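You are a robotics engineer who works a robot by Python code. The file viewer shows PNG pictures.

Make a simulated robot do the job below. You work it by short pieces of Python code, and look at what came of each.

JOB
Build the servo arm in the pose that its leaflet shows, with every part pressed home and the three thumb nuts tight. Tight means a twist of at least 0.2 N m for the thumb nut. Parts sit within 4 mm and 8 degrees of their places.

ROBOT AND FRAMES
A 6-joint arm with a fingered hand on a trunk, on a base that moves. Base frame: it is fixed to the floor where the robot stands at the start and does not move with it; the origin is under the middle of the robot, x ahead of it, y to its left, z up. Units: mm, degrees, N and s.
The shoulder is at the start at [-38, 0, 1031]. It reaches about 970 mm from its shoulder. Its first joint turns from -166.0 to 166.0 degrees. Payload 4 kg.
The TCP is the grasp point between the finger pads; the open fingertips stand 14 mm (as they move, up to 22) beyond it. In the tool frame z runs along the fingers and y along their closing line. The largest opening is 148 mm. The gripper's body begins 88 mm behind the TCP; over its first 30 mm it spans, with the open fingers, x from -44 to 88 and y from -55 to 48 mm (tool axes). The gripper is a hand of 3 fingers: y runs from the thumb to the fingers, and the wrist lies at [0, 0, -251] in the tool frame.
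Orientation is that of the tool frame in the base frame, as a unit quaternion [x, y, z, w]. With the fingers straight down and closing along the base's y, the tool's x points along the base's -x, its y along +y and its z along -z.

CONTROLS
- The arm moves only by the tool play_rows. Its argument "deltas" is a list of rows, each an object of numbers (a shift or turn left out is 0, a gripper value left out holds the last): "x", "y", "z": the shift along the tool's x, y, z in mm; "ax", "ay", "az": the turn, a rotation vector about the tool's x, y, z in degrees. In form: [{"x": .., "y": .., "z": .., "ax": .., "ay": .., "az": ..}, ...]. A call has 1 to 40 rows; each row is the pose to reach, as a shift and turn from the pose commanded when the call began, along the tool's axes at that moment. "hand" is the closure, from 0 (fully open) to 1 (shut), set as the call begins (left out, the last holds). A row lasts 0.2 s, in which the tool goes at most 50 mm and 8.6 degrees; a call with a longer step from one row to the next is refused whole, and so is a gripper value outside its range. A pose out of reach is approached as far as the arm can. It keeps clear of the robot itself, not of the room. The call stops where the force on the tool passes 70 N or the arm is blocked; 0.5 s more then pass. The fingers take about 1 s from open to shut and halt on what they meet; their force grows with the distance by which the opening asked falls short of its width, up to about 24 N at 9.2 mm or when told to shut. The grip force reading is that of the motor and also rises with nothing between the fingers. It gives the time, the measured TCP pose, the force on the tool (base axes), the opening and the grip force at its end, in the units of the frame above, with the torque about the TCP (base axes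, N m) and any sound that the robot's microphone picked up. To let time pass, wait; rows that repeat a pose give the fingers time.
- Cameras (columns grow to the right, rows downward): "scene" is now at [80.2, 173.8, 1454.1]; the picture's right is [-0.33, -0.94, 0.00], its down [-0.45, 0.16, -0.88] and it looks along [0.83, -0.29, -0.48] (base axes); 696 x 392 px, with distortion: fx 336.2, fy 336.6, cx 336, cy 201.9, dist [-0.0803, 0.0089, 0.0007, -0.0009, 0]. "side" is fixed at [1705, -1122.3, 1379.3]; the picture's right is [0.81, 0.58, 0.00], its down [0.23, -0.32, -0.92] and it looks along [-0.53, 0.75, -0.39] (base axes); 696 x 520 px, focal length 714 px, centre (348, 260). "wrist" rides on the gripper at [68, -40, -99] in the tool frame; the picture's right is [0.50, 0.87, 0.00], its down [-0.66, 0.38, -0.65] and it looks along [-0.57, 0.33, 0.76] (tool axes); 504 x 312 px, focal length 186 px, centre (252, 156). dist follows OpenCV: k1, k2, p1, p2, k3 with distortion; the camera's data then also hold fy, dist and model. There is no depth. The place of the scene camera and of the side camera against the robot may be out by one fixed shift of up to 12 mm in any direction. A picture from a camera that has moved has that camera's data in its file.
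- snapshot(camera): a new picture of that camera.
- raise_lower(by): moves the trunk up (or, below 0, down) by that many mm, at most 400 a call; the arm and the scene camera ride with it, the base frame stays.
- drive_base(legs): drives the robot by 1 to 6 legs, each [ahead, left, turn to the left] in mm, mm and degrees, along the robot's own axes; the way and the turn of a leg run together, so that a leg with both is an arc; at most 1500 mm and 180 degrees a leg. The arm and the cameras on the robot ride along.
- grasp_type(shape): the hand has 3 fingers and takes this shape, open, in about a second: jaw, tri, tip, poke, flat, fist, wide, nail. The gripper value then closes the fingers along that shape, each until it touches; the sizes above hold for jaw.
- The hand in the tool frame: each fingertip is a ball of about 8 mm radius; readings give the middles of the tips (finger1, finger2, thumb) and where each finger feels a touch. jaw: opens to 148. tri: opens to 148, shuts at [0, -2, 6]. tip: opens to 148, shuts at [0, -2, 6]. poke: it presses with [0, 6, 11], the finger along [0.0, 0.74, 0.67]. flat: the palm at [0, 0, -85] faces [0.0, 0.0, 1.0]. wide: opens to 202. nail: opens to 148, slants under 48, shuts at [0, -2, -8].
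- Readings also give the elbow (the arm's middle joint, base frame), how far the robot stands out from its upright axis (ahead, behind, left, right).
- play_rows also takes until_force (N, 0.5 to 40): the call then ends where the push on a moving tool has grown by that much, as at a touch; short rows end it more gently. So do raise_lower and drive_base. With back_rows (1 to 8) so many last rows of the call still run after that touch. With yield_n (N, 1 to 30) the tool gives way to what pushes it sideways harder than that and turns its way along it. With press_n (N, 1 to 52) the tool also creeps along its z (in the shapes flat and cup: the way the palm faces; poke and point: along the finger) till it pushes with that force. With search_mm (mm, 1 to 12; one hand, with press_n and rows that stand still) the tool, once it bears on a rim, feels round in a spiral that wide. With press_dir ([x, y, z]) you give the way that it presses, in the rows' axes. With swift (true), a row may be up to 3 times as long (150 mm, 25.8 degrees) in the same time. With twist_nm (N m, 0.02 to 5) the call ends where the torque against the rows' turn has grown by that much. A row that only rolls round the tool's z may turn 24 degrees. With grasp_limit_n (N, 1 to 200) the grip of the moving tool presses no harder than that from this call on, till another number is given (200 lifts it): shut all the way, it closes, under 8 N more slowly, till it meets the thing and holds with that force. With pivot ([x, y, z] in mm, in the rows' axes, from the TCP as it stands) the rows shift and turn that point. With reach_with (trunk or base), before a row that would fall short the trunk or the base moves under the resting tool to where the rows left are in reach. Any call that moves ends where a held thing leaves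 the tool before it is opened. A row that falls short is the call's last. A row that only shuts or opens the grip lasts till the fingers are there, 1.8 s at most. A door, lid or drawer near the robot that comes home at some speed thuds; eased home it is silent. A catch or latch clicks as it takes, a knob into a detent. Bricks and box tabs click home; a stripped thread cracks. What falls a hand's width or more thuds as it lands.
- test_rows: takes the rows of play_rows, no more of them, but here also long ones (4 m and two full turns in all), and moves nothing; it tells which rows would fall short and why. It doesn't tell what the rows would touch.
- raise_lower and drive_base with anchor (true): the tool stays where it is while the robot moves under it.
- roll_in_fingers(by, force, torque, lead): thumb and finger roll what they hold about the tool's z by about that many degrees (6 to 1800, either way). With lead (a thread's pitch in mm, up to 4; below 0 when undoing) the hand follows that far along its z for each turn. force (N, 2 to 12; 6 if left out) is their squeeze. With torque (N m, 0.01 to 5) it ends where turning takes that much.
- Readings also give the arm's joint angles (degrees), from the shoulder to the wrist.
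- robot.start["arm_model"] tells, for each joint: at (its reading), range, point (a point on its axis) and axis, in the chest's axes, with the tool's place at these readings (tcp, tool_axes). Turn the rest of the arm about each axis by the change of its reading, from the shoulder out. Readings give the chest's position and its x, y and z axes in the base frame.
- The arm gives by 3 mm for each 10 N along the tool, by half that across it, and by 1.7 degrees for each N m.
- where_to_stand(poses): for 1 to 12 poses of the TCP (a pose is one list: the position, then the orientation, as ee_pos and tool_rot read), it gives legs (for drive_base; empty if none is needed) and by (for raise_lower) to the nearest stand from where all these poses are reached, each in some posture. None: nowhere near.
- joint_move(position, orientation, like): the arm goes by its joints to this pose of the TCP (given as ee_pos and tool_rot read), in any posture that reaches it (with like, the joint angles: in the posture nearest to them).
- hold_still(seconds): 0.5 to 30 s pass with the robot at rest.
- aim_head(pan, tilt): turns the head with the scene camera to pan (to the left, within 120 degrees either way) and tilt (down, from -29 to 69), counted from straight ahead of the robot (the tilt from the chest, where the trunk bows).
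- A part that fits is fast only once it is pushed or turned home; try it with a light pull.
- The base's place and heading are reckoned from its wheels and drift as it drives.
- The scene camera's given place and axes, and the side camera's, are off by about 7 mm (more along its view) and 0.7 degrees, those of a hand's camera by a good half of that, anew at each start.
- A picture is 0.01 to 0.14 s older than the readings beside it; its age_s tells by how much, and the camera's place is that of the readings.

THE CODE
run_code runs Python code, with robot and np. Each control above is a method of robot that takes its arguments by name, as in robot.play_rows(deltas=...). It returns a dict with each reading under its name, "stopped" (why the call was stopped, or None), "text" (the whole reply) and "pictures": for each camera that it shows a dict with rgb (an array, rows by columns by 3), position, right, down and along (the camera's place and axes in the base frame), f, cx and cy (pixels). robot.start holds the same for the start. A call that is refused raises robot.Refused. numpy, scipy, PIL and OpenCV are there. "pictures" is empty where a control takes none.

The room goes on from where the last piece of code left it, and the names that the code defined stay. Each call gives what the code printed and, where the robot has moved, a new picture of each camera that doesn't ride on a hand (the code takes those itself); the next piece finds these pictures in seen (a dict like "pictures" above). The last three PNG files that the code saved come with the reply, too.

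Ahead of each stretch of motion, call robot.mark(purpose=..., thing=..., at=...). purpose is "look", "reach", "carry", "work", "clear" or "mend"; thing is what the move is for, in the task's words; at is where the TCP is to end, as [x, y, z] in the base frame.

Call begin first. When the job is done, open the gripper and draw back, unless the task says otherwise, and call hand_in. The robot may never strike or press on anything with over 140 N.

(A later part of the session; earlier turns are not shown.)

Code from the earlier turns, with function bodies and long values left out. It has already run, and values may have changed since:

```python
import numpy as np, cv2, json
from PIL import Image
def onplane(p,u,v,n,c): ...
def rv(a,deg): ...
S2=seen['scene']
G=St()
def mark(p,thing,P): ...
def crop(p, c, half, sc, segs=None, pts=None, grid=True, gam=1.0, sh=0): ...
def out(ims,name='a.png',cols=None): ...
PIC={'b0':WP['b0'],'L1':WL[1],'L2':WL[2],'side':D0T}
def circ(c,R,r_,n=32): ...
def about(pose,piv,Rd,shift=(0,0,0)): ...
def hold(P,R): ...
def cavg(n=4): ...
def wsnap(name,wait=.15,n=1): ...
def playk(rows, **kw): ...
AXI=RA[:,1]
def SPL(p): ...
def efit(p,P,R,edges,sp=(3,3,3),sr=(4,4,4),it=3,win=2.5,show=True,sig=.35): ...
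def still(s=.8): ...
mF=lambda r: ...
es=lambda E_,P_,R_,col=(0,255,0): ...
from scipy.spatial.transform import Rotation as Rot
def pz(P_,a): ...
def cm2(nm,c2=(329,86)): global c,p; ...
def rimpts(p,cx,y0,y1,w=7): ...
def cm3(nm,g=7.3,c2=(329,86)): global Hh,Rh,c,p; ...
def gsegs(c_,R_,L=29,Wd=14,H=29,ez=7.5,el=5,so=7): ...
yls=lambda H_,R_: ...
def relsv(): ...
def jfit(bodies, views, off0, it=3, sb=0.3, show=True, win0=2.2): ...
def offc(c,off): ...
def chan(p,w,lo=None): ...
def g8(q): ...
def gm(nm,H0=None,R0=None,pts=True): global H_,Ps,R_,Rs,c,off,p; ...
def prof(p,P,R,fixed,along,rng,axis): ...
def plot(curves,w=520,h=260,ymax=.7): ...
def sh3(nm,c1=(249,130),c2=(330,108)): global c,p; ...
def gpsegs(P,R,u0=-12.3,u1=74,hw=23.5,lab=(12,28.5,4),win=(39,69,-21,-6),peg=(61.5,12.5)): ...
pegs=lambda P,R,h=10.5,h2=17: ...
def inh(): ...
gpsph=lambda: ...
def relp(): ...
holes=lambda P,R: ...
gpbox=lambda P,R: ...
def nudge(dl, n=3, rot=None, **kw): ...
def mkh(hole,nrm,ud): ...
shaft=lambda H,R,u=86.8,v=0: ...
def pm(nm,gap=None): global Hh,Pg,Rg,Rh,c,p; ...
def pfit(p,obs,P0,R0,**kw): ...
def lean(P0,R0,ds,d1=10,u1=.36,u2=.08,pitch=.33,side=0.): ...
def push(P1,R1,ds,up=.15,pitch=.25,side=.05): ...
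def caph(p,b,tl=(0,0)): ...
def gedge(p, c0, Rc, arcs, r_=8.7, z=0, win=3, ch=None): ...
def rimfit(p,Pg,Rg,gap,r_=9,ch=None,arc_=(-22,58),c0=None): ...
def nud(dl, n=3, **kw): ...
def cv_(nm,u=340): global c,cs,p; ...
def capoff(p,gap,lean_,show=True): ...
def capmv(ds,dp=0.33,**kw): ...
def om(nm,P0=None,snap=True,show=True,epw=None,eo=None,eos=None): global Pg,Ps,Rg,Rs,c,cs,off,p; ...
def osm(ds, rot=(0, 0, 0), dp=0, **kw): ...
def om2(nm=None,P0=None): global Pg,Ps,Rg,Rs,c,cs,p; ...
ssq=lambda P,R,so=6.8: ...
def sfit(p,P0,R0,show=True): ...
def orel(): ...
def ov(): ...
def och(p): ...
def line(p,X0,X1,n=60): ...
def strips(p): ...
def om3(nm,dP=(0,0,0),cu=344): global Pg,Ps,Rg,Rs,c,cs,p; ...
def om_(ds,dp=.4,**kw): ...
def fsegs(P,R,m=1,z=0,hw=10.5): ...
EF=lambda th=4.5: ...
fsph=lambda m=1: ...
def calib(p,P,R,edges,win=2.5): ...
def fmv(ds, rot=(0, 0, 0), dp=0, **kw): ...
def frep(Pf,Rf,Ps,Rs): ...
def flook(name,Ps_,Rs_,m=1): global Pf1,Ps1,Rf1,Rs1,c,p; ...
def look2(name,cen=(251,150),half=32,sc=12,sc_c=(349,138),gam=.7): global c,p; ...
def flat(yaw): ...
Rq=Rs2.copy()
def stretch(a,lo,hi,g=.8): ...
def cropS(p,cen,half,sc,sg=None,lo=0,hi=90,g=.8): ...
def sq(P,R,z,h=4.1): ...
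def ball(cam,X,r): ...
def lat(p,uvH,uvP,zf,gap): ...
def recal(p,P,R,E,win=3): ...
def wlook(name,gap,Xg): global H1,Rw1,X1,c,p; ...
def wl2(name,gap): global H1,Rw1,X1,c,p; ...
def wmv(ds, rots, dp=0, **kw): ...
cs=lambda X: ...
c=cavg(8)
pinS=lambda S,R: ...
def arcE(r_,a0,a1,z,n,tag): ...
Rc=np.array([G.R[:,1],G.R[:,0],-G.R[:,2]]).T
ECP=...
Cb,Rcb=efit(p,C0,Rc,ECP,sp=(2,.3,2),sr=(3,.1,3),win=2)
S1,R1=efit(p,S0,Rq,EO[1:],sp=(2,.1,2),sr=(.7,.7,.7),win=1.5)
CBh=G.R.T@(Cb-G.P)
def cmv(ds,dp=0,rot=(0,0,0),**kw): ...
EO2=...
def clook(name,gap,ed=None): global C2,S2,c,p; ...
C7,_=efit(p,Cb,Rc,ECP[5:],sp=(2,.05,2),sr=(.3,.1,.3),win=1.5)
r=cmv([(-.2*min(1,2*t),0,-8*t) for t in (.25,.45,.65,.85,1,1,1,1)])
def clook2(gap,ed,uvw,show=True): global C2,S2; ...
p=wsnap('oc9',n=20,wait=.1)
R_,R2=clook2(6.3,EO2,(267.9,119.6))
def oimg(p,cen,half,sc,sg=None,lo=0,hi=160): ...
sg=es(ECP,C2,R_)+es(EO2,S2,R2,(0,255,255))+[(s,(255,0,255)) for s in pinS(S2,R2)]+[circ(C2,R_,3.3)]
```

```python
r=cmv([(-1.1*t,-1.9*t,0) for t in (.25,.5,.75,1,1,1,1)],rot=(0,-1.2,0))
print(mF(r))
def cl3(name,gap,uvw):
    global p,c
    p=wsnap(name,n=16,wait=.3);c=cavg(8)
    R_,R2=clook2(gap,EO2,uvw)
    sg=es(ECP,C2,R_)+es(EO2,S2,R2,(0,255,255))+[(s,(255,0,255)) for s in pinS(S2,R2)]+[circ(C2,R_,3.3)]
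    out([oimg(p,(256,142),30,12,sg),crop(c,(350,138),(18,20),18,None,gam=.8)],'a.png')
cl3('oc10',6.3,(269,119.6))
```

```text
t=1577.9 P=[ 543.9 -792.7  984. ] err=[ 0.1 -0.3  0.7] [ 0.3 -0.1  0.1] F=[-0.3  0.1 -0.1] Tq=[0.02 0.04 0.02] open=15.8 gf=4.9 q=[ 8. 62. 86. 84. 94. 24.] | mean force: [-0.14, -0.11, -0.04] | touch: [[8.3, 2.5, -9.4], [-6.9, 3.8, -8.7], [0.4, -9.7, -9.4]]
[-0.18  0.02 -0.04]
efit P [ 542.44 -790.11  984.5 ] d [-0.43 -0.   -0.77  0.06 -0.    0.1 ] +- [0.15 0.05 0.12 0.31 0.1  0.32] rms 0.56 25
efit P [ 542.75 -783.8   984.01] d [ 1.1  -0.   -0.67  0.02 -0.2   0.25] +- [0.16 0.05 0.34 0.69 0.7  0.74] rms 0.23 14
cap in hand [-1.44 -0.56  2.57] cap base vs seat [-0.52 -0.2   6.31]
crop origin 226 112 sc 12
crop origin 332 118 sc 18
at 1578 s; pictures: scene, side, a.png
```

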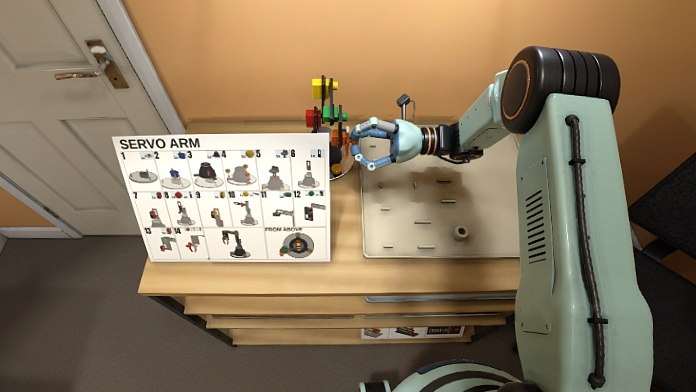

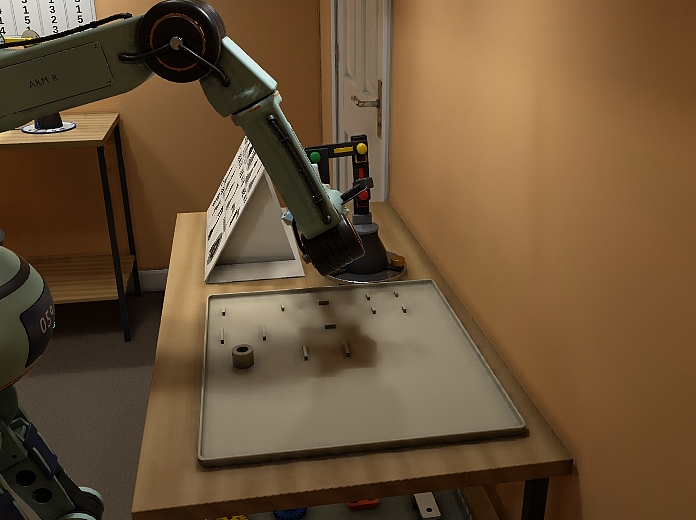

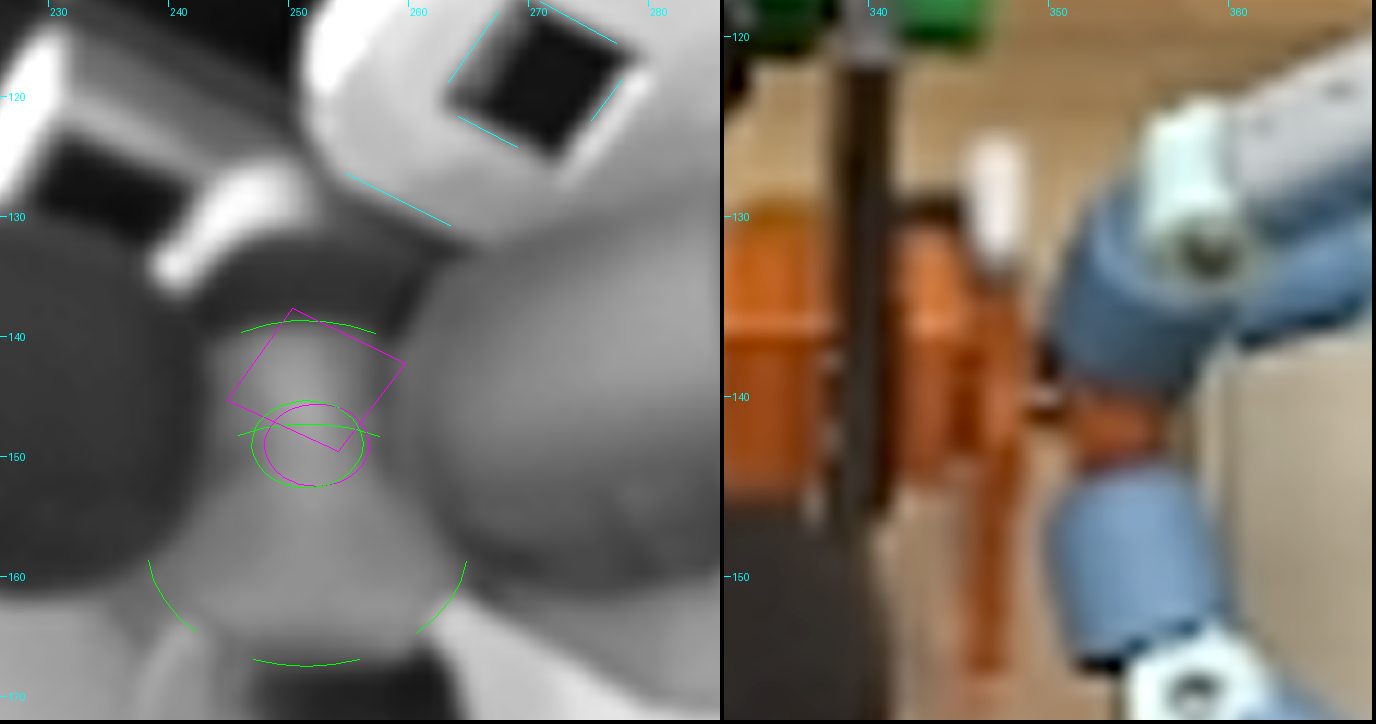

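```python
r=cmv([(.3*min(1,d/2)-.3*d,.3*min(1,d/2)-.08*d,-d) for d in (1,2,3,4,5,6,6,6,6)],dp=.3,until_force=2.8)
print(mF(r))
cl3('oc11',3,(269.5,122))
```

```text
t=1579.9 P=[ 543.6 -786.6  985.1] err=[-0.  -0.2  0.1] [ 0.2 -0.2 -0. ] F=[ 0.3 -1.   0.1] Tq=[0.02 0.01 0.  ] open=15.8 gf=5.0 q=[ 7. 61. 87. 83. 92. 24.] | mean force: [0.29, -0.05, -0.29] | touch: [[7.1, 3.4, -9.3], [-7.1, 4.1, -9.4], [0.1, -10.0, -9.4]]
[ 0.17 -0.24 -0.29]
efit P [ 543.1  -783.99  986.04] d [ 0.48 -0.01 -0.24 -0.13  0.    0.2 ] +- [0.17 0.05 0.18 0.34 0.1  0.38] rms 0.55 21
efit P [ 542.45 -780.98  984.79] d [ 0.96 -0.   -0.77  0.03 -0.09  0.22] +- [0.16 0.05 0.33 0.69 0.67 0.73] rms 0.21 14
cap in hand [-0.51 -1.05  2.59] cap base vs seat [-1.13  0.76  3.04]
crop origin 226 112 sc 12
crop origin 332 118 sc 18
at 1580 s; pictures: scene, side, a.png
```

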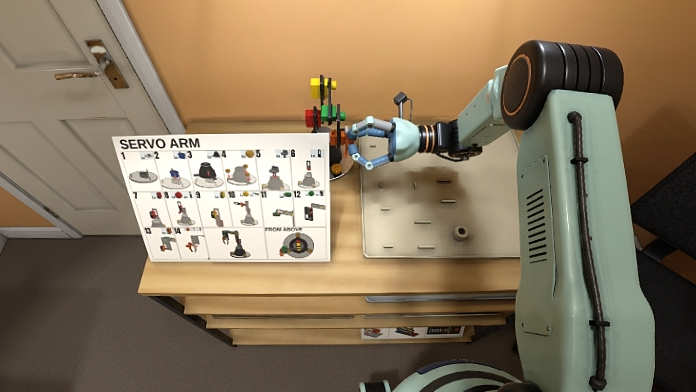

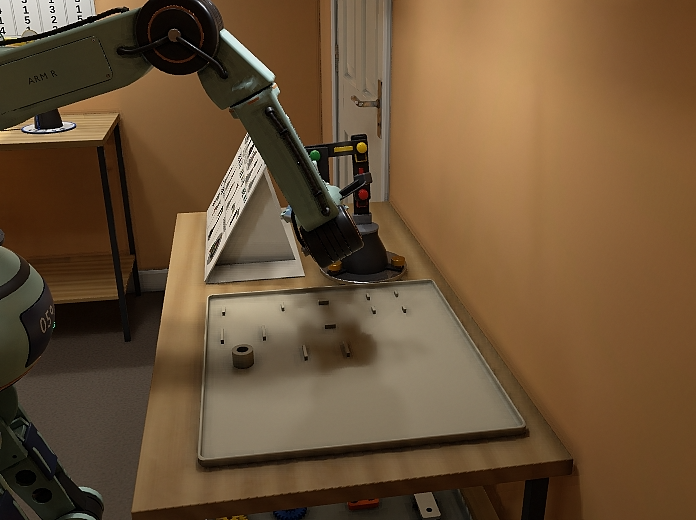

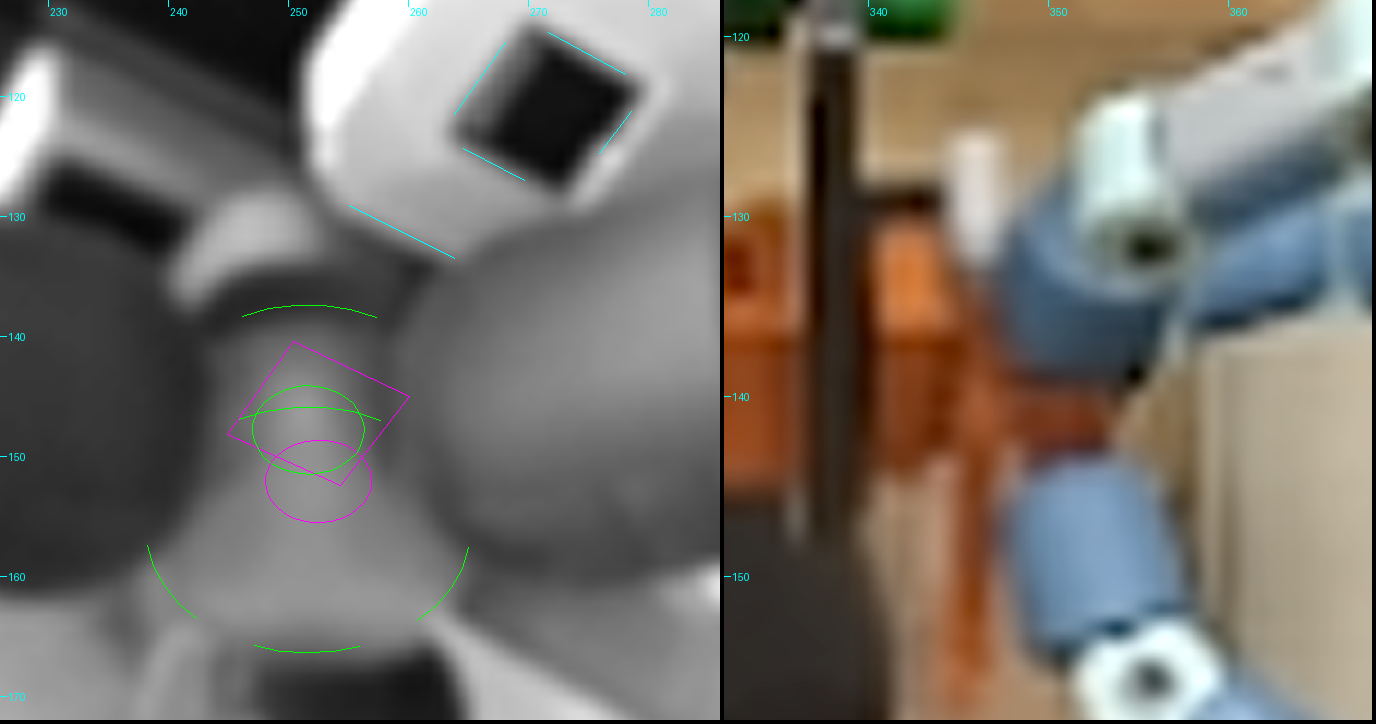

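```python
ds=(1,2,3,4,5,6,7,8,9,10,11,12,12)
r=cmv([(-.33*min(d,4)-.17*max(0,d-4),-.05*d,-d) for d in ds],dp=.27,until_force=3.8)
print(r['stopped'])
F=still(.6)
cl3('oc12',.5,(270.5,125))
```

```text
t=1582.9 P=[ 543.8 -778.3  989.4] err=[0. 0. 0.] [0. 0. 0.] F=[-0.4 -3.3  0.2] Tq=[ 0.02  0.02 -0.01] open=15.5 gf=5.2 q=[ 6. 59. 89. 83. 89. 24.] | touch: [[7.7, 3.3, -7.7], [-7.2, 4.0, -9.2], [0.8, -10.5, -9.1]] | stopped in row 12: the force on the tool changed by as much as was asked; the commanded pose now lies on the row's line, as far along as the tool got
stopped in row 12: the force on the tool changed by as much as was asked; the commanded pose now lies on the row's line, as far along as the tool got
mean F (T) [ 0.02 -2.6   0.31] P [ 543.8 -778.3  989.4] [[7.7, 3.2, -7.7], [-6.5, 4.9, -9.0], [1.2, -9.8, -9.2]] 15.5
efit P [ 543.35 -775.58  989.44] d [ 0.54 -0.01 -1.   -0.2   0.    0.19] +- [0.16 0.05 0.16 0.39 0.1  0.37] rms 0.52 27
efit P [ 541.25 -775.08  988.91] d [-0.02 -0.    0.   -0.05 -0.06 -0.  ] +- [3.   0.05 0.37 0.69 0.69 0.69] rms 0.12 5
cap in hand [-0.49 -0.29  2.67] cap base vs seat [-0.39  2.14  0.5 ]
crop origin 226 112 sc 12
crop origin 332 118 sc 18
at 1583 s; pictures: scene, side, a.png
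```

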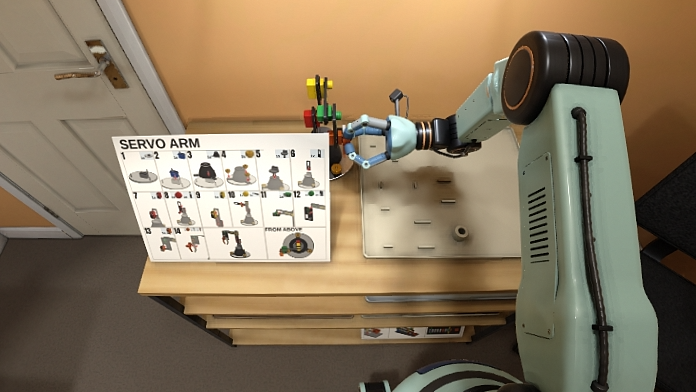

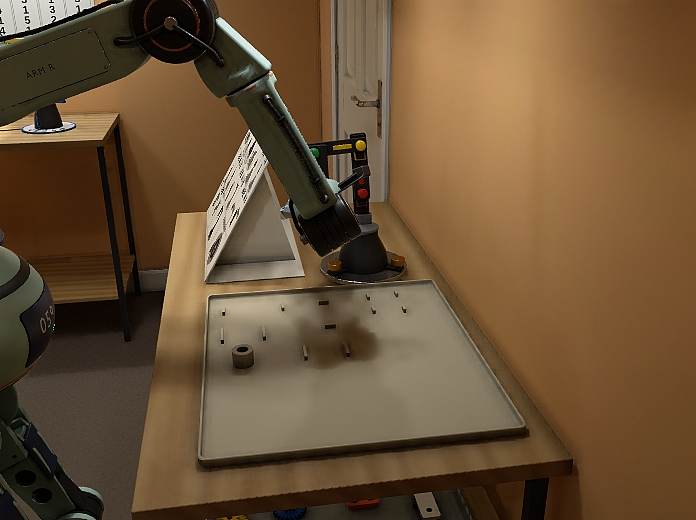

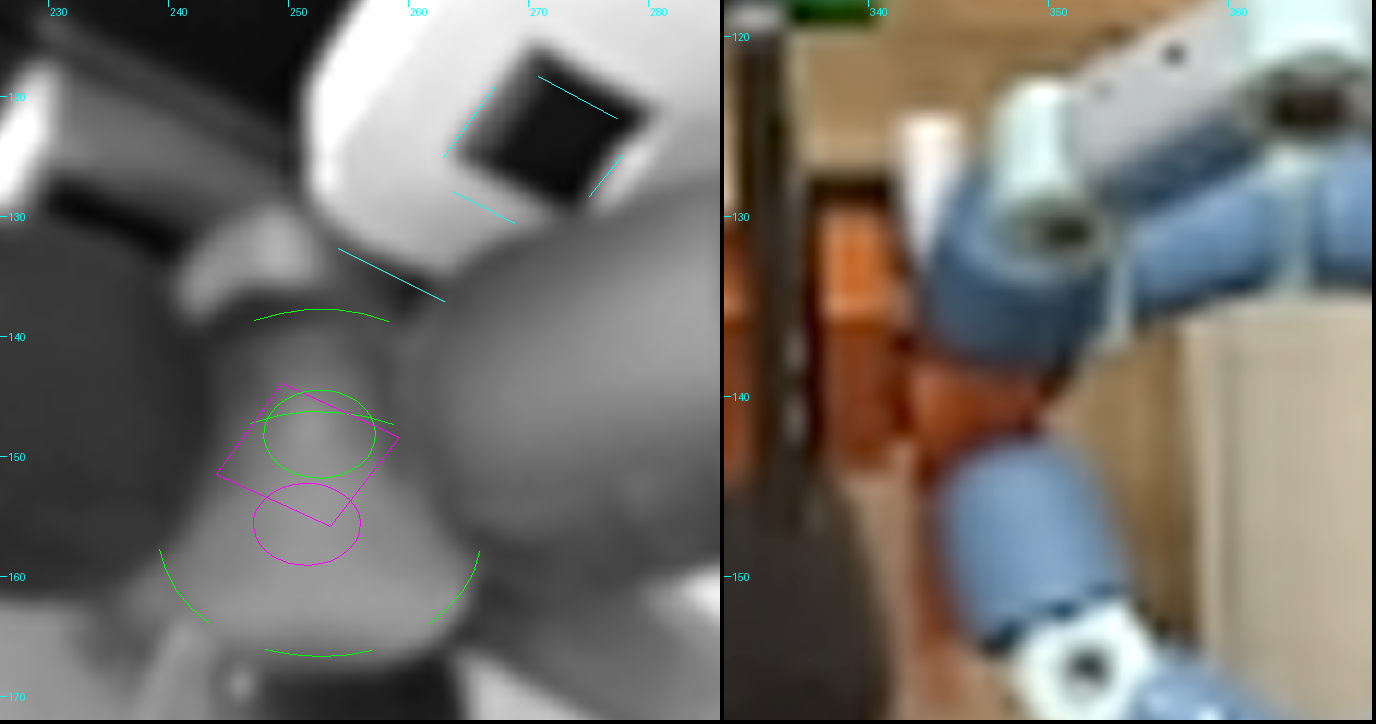

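```python
r=cmv([(.17*min(d,5)+.33*max(0,d-5),.05*d,d) for d in (2,4,6,8,10)],dp=.27)
r=cmv([(.33*min(d,4),.05*min(d,4),d) for d in (0,1,3,6,10,14,16.5)],dp=.08,hand=1-23/148)
p=wsnap('oc13',n=8,wait=.2);c=cavg(8);print(r['fingertips'])
out([crop(p,(256,137),32,11,None,gam=.7),crop(c,(352,138),(18,20),18,None,gam=.8)],'a.png')
```

```text
t=1584.7 P=[ 543.1 -787.5  985.2] err=[-1.2  0.6 -1.4] [-0.4 -0.3  0.2] F=[ 1.4 -0.3 -1.2] Tq=[0.01 0.01 0.03] open=15.1 gf=4.7 q=[ 7. 61. 88. 83. 92. 24.] | touch: [[7.8, 3.4, -8.1], [-7.1, 4.3, -9.3], [1.2, -10.2, -9.3]]
t=1587.2 P=[ 543.8 -803.6  984.9] err=[-0.5  1.  -0. ] [-0.3 -0.3  0.3] F=[-0.6  0.5  0.6] Tq=[0.   0.04 0.  ] open=23.4 gf=0.0 q=[ 9. 62. 86. 82. 94. 24.] | heard: snap
[[17.3, 10.0, -7.5], [-16.2, 10.5, -8.9], [-0.1, -19.7, -8.9]]
crop origin 224 105 sc 11
crop origin 334 118 sc 18
at 1587 s; pictures: scene, side, a.png
```

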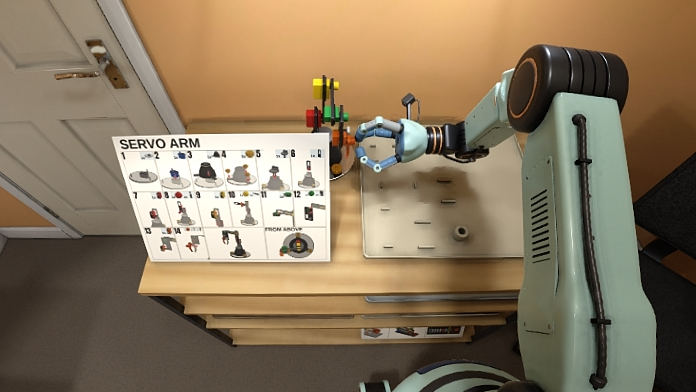

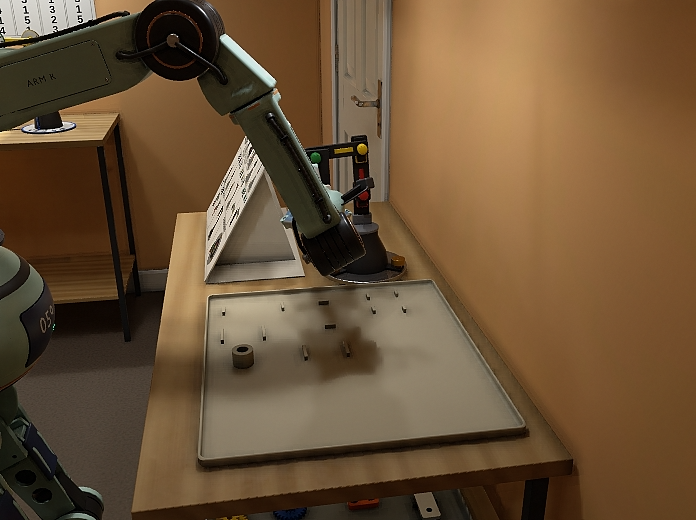

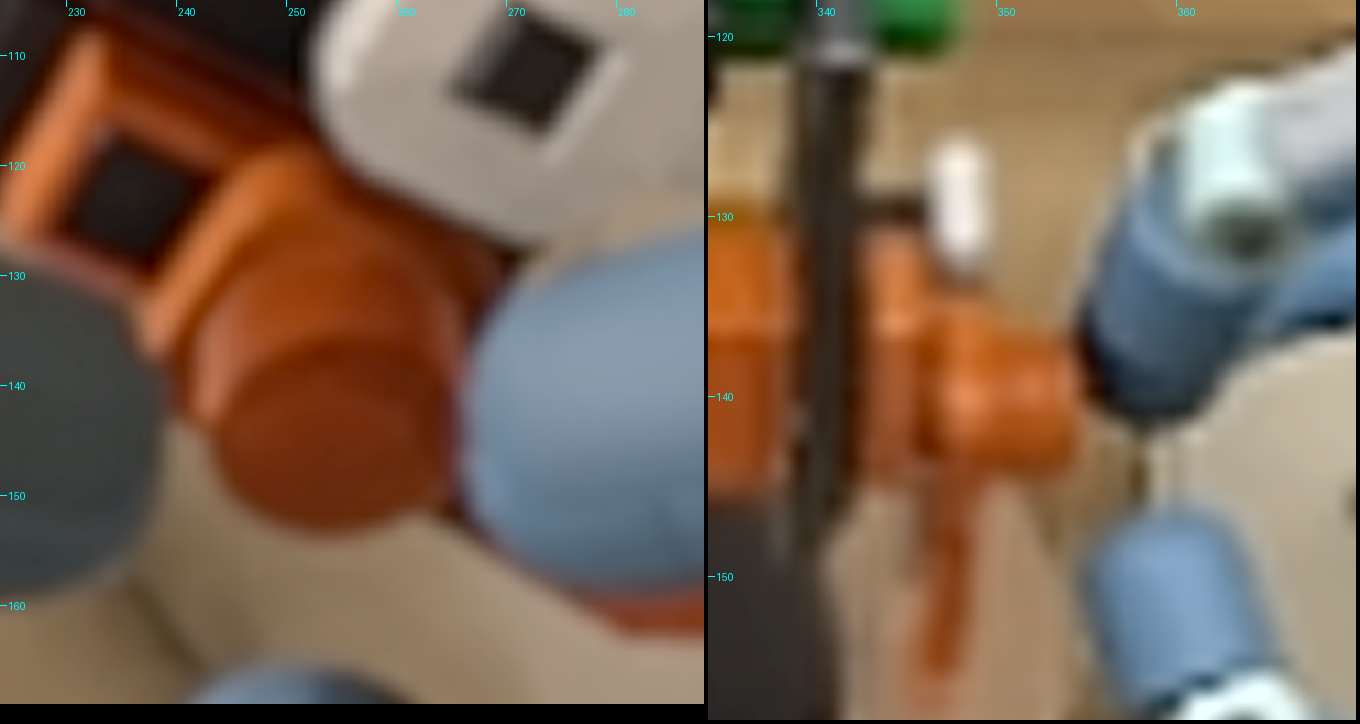

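```python
mark('clear','orange cap',G.P+[0,-70,0])
r=playk([(G.cmd[0]+Rq[:,2]*d,G.cmd[1]) for d in (8,22,42,60,70)],hand=1-40/148)
import os,glob
print([k for k in PIC.keys()])
print(sorted(glob.glob('*.png')),os.getcwd())
p=wsnap('fin0',n=8,wait=.3);c=cavg(8)
Image.fromarray(cv2.resize(stretch(p['rgb'],0,255,.7),None,fx=3,fy=3,interpolation=cv2.INTER_CUBIC)).save('a.png')
out([crop(c,(222,198),(115,68),7,None,gam=1.2,grid=False)],'b.png')
```

```text
t=1588.5 P=[ 542.1 -873.9  983.4] err=[-1.2  0.7 -0.3] [-0.3 -0.2  0.2] F=[-0.6 -0.3 -0.4] Tq=[ 0.01 -0.01 -0.02] open=38.8 gf=0.1 q=[16. 64. 82. 77. 98. 26.]
['b0', 'L1', 'L2', 'side', 'b1', 'b2', 'k0', 'k1', 'k2', 'c0', 'c1', 'c2', 'c3', 'n0', 'n1', 'n2', 'n3', 'n4', 'n5', 'n6', 'n7', 'n8', 'n9', 'n10', 'm0', 'm1', 'm2', 'm3', 'm4', 'm5', 'm6', 'm7', 'm8', 'm9', 'm10', 'm11', 'm12', 'm13', 'm14', 'p0', 'p1', 'p2', 'q0', 'q1', 'n3a', 'n3b', 'n3c', 'n3d', 'n3e', 'n3f', 'tmp', 'n3g', 'r0', 'r1', 't0', 't1', 't2', 't3', 't4', 't5', 't6', 'k3', 'k4', 'k5', 'k6', 'k7', 'k8', 'k9', 'k10', 'k11', 'k12', 'k13', 'k14', 'k15', 'k16', 'k17', 'k18', 'k19', 'k20', 'k21', 'k22', 'k23', 'k24', 'k25', 'k26', 'k27', 'k28', 'k29', 'k30', 'k31', 'k32', 'k33', 'k34', 's0', 's1', 's2', 's3', 's4', 's5', 's6', 's7', 's8', 'u0', 'v0', 'v1', 'v2', 'v3', 'v4', 'v5', 'v6', 'v7', 'v8', 'v9', 'v10', 'v11', 'v12', 'v13', 'v14', 'v15', 'v16', 'v17', 'v18', 'v19', 'v20', 'v21', 'v22', 'v23', 'v24', 'v25', 'v26', 'w0', 'w1', 'w2', 'w3', 'w4', 'w5', 'w6', 'w7', 'w8', 'w9', 'w10', 'w11', 'w12', 'rc_done', 'ys0', 'ys1', 'ys2', 'ys3', 'ys4', 'ys5', 'ys6', 'ys7', 'ys8', 'ys9', 'ys10', 'ys11', 'ys12', 'ys13', 'yl0', 'yl1', 'yl2', 'yl3', 'yl4', 'yl5', 'yl6', 'yl7', 'yl8', 'yl9', 'yl10', 'yl11', 'yl12', 'yl13', 'yl14', 'yc0', 'yc1', 'yc2', 'yc3', 'yc4', 'yc5',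 'yc6', 'yc7', 'yc8', 'yc9', 'gs0', 'gs1', 'gs2', 'gs3', 'gs4', 'gs5', 'gs6', 'gs7', 'gs8', 'gs9', 'gs10', 'gs11', 'gs12', 'gs13', 'g_rest', 'g_rest2', 'gp0', 'gp1', 'gp2', 'gp3', 'gp4', 'gp5', 'gp6', 'gp7', 'gp8', 'gp9', 'gp10', 'gp11', 'gp12', 'gp13', 'gp14', 'gp15', 'gp16', 'gp17', 'gp18', 'gc0', 'gc1', 'gc2', 'gc3', 'gc4', 'gc5', 'gc6', 'gc7', 'gc8', 'gc9', 'gc10', 'gc11', 'gp_rest', 'os0', 'os1', 'os2', 'os3', 'os4', 'os5', 'os6', 'os7', 'os8', 'os9', 'os10', 'os11', 'os12', 'os13', 'os14', 'os15', 'os16', 'os17', 'os18', 'os19', 'os20', 'of0', 'of1', 'of2', 'of3', 'of9', 'of10', 'of11', 'of12', 'of13', 'of14', 'of15', 'of16', 'of17', 'wf0', 'wf1', 'wf2', 'wf3', 'wf4', 'wf5', 'wf6', 'wf7', 'wf8', 'wf9', 'wf10', 'wf11', 'wf12', 'wf13', 'oc0', 'oc1', 'oc2', 'oc3', 'oc4', 'oc5', 'oc6', 'oc7', 'oc8', 'oc9', 'oc10', 'oc11', 'oc12', 'oc13']
['a.png', 'b.png', 'c.png'] /workdir/runs/start0
crop origin 107 130 sc 7
at 1589 s; pictures: scene, side, a.png, b.png
```

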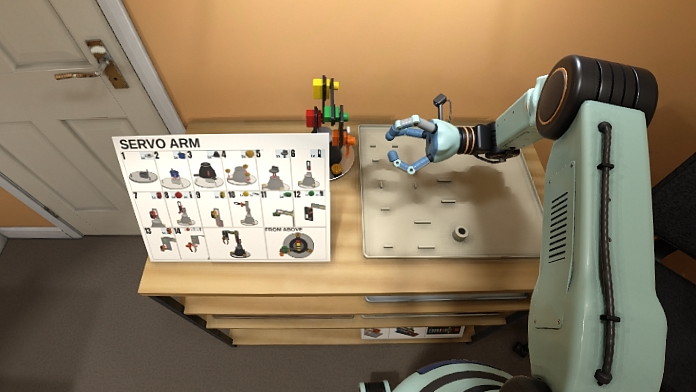

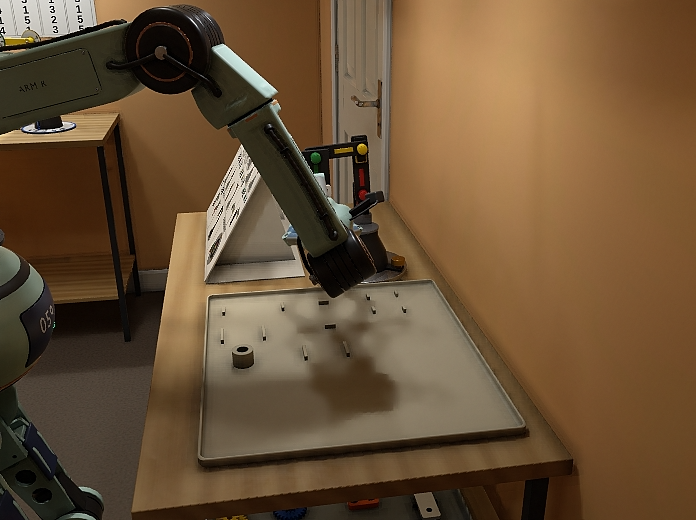

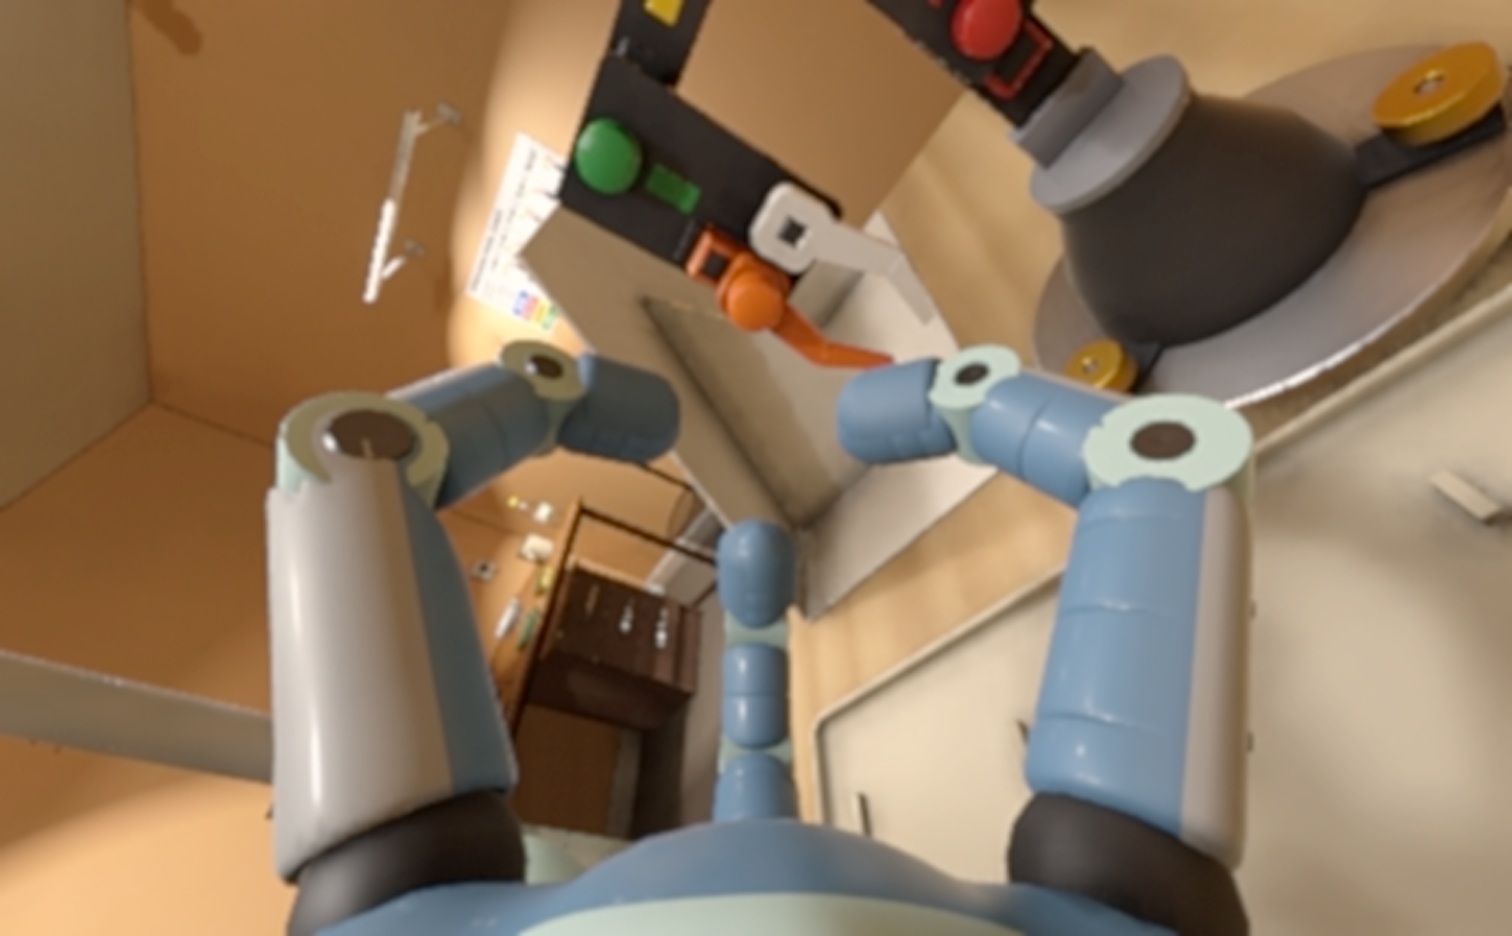

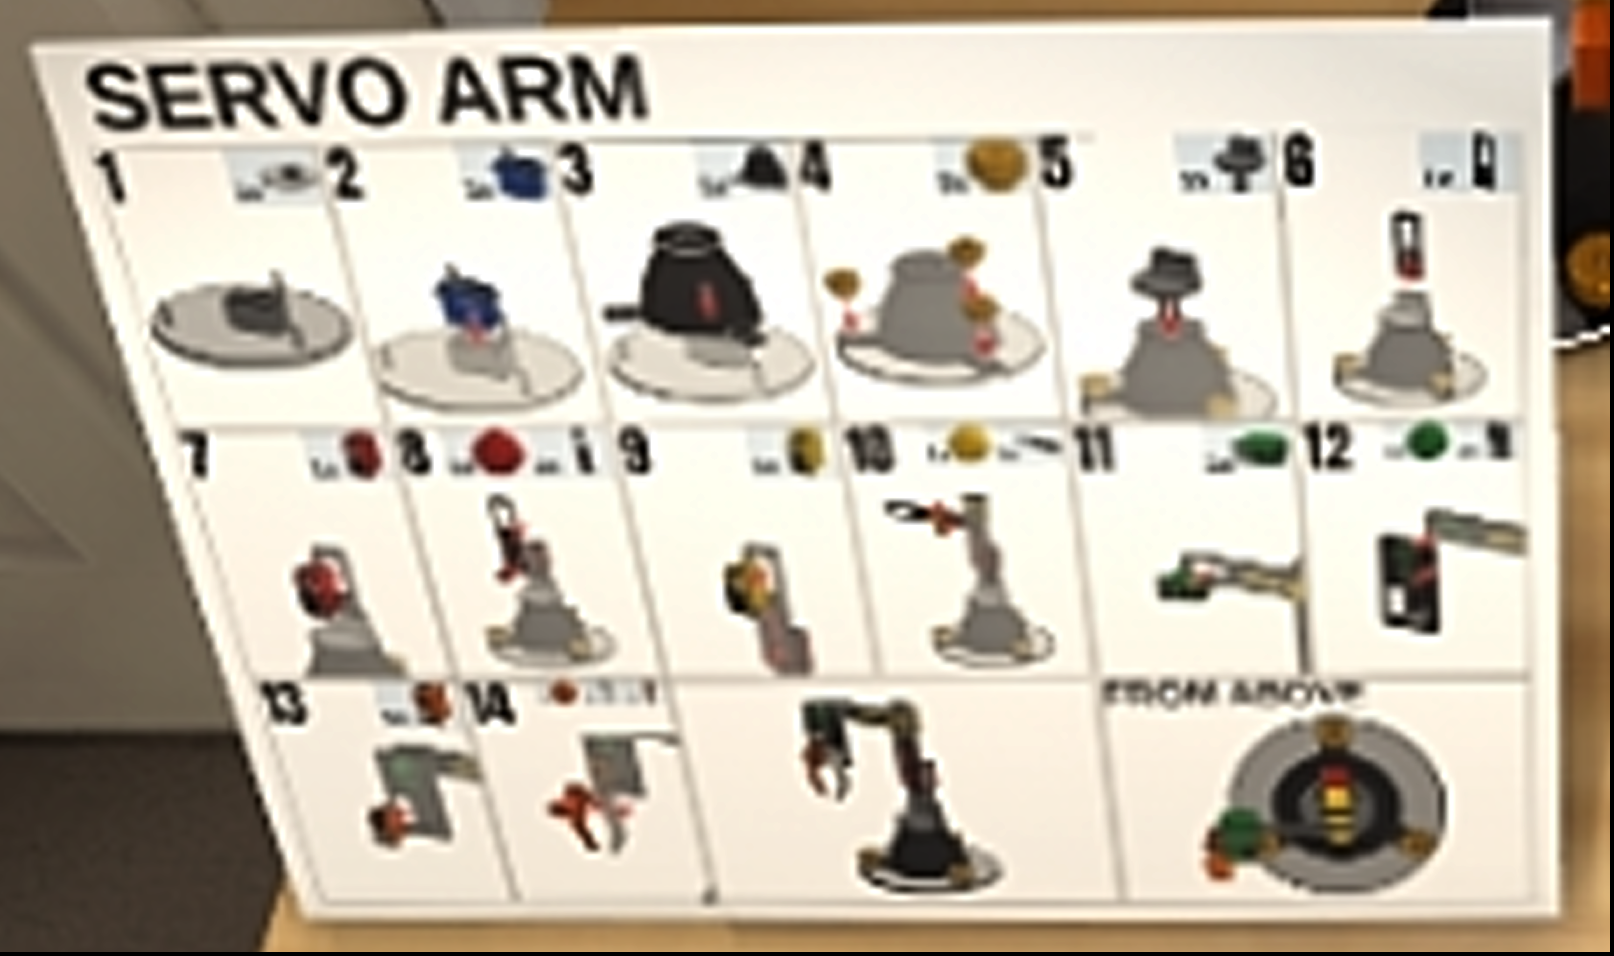

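```python
for k,f in (('L1','a.png'),('L2','b.png')):
    q=PIC[k];print(k,q['rgb'].shape,q['position'].round())
    Image.fromarray(cv2.resize(q['rgb'],None,fx=2.6,fy=2.6,interpolation=cv2.INTER_CUBIC)).save(f)
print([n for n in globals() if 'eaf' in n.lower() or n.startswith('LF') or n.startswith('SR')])
```

```text
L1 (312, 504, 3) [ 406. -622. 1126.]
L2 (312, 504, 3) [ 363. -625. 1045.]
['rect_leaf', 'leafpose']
at 1589 s; pictures: a.png, b.png
```

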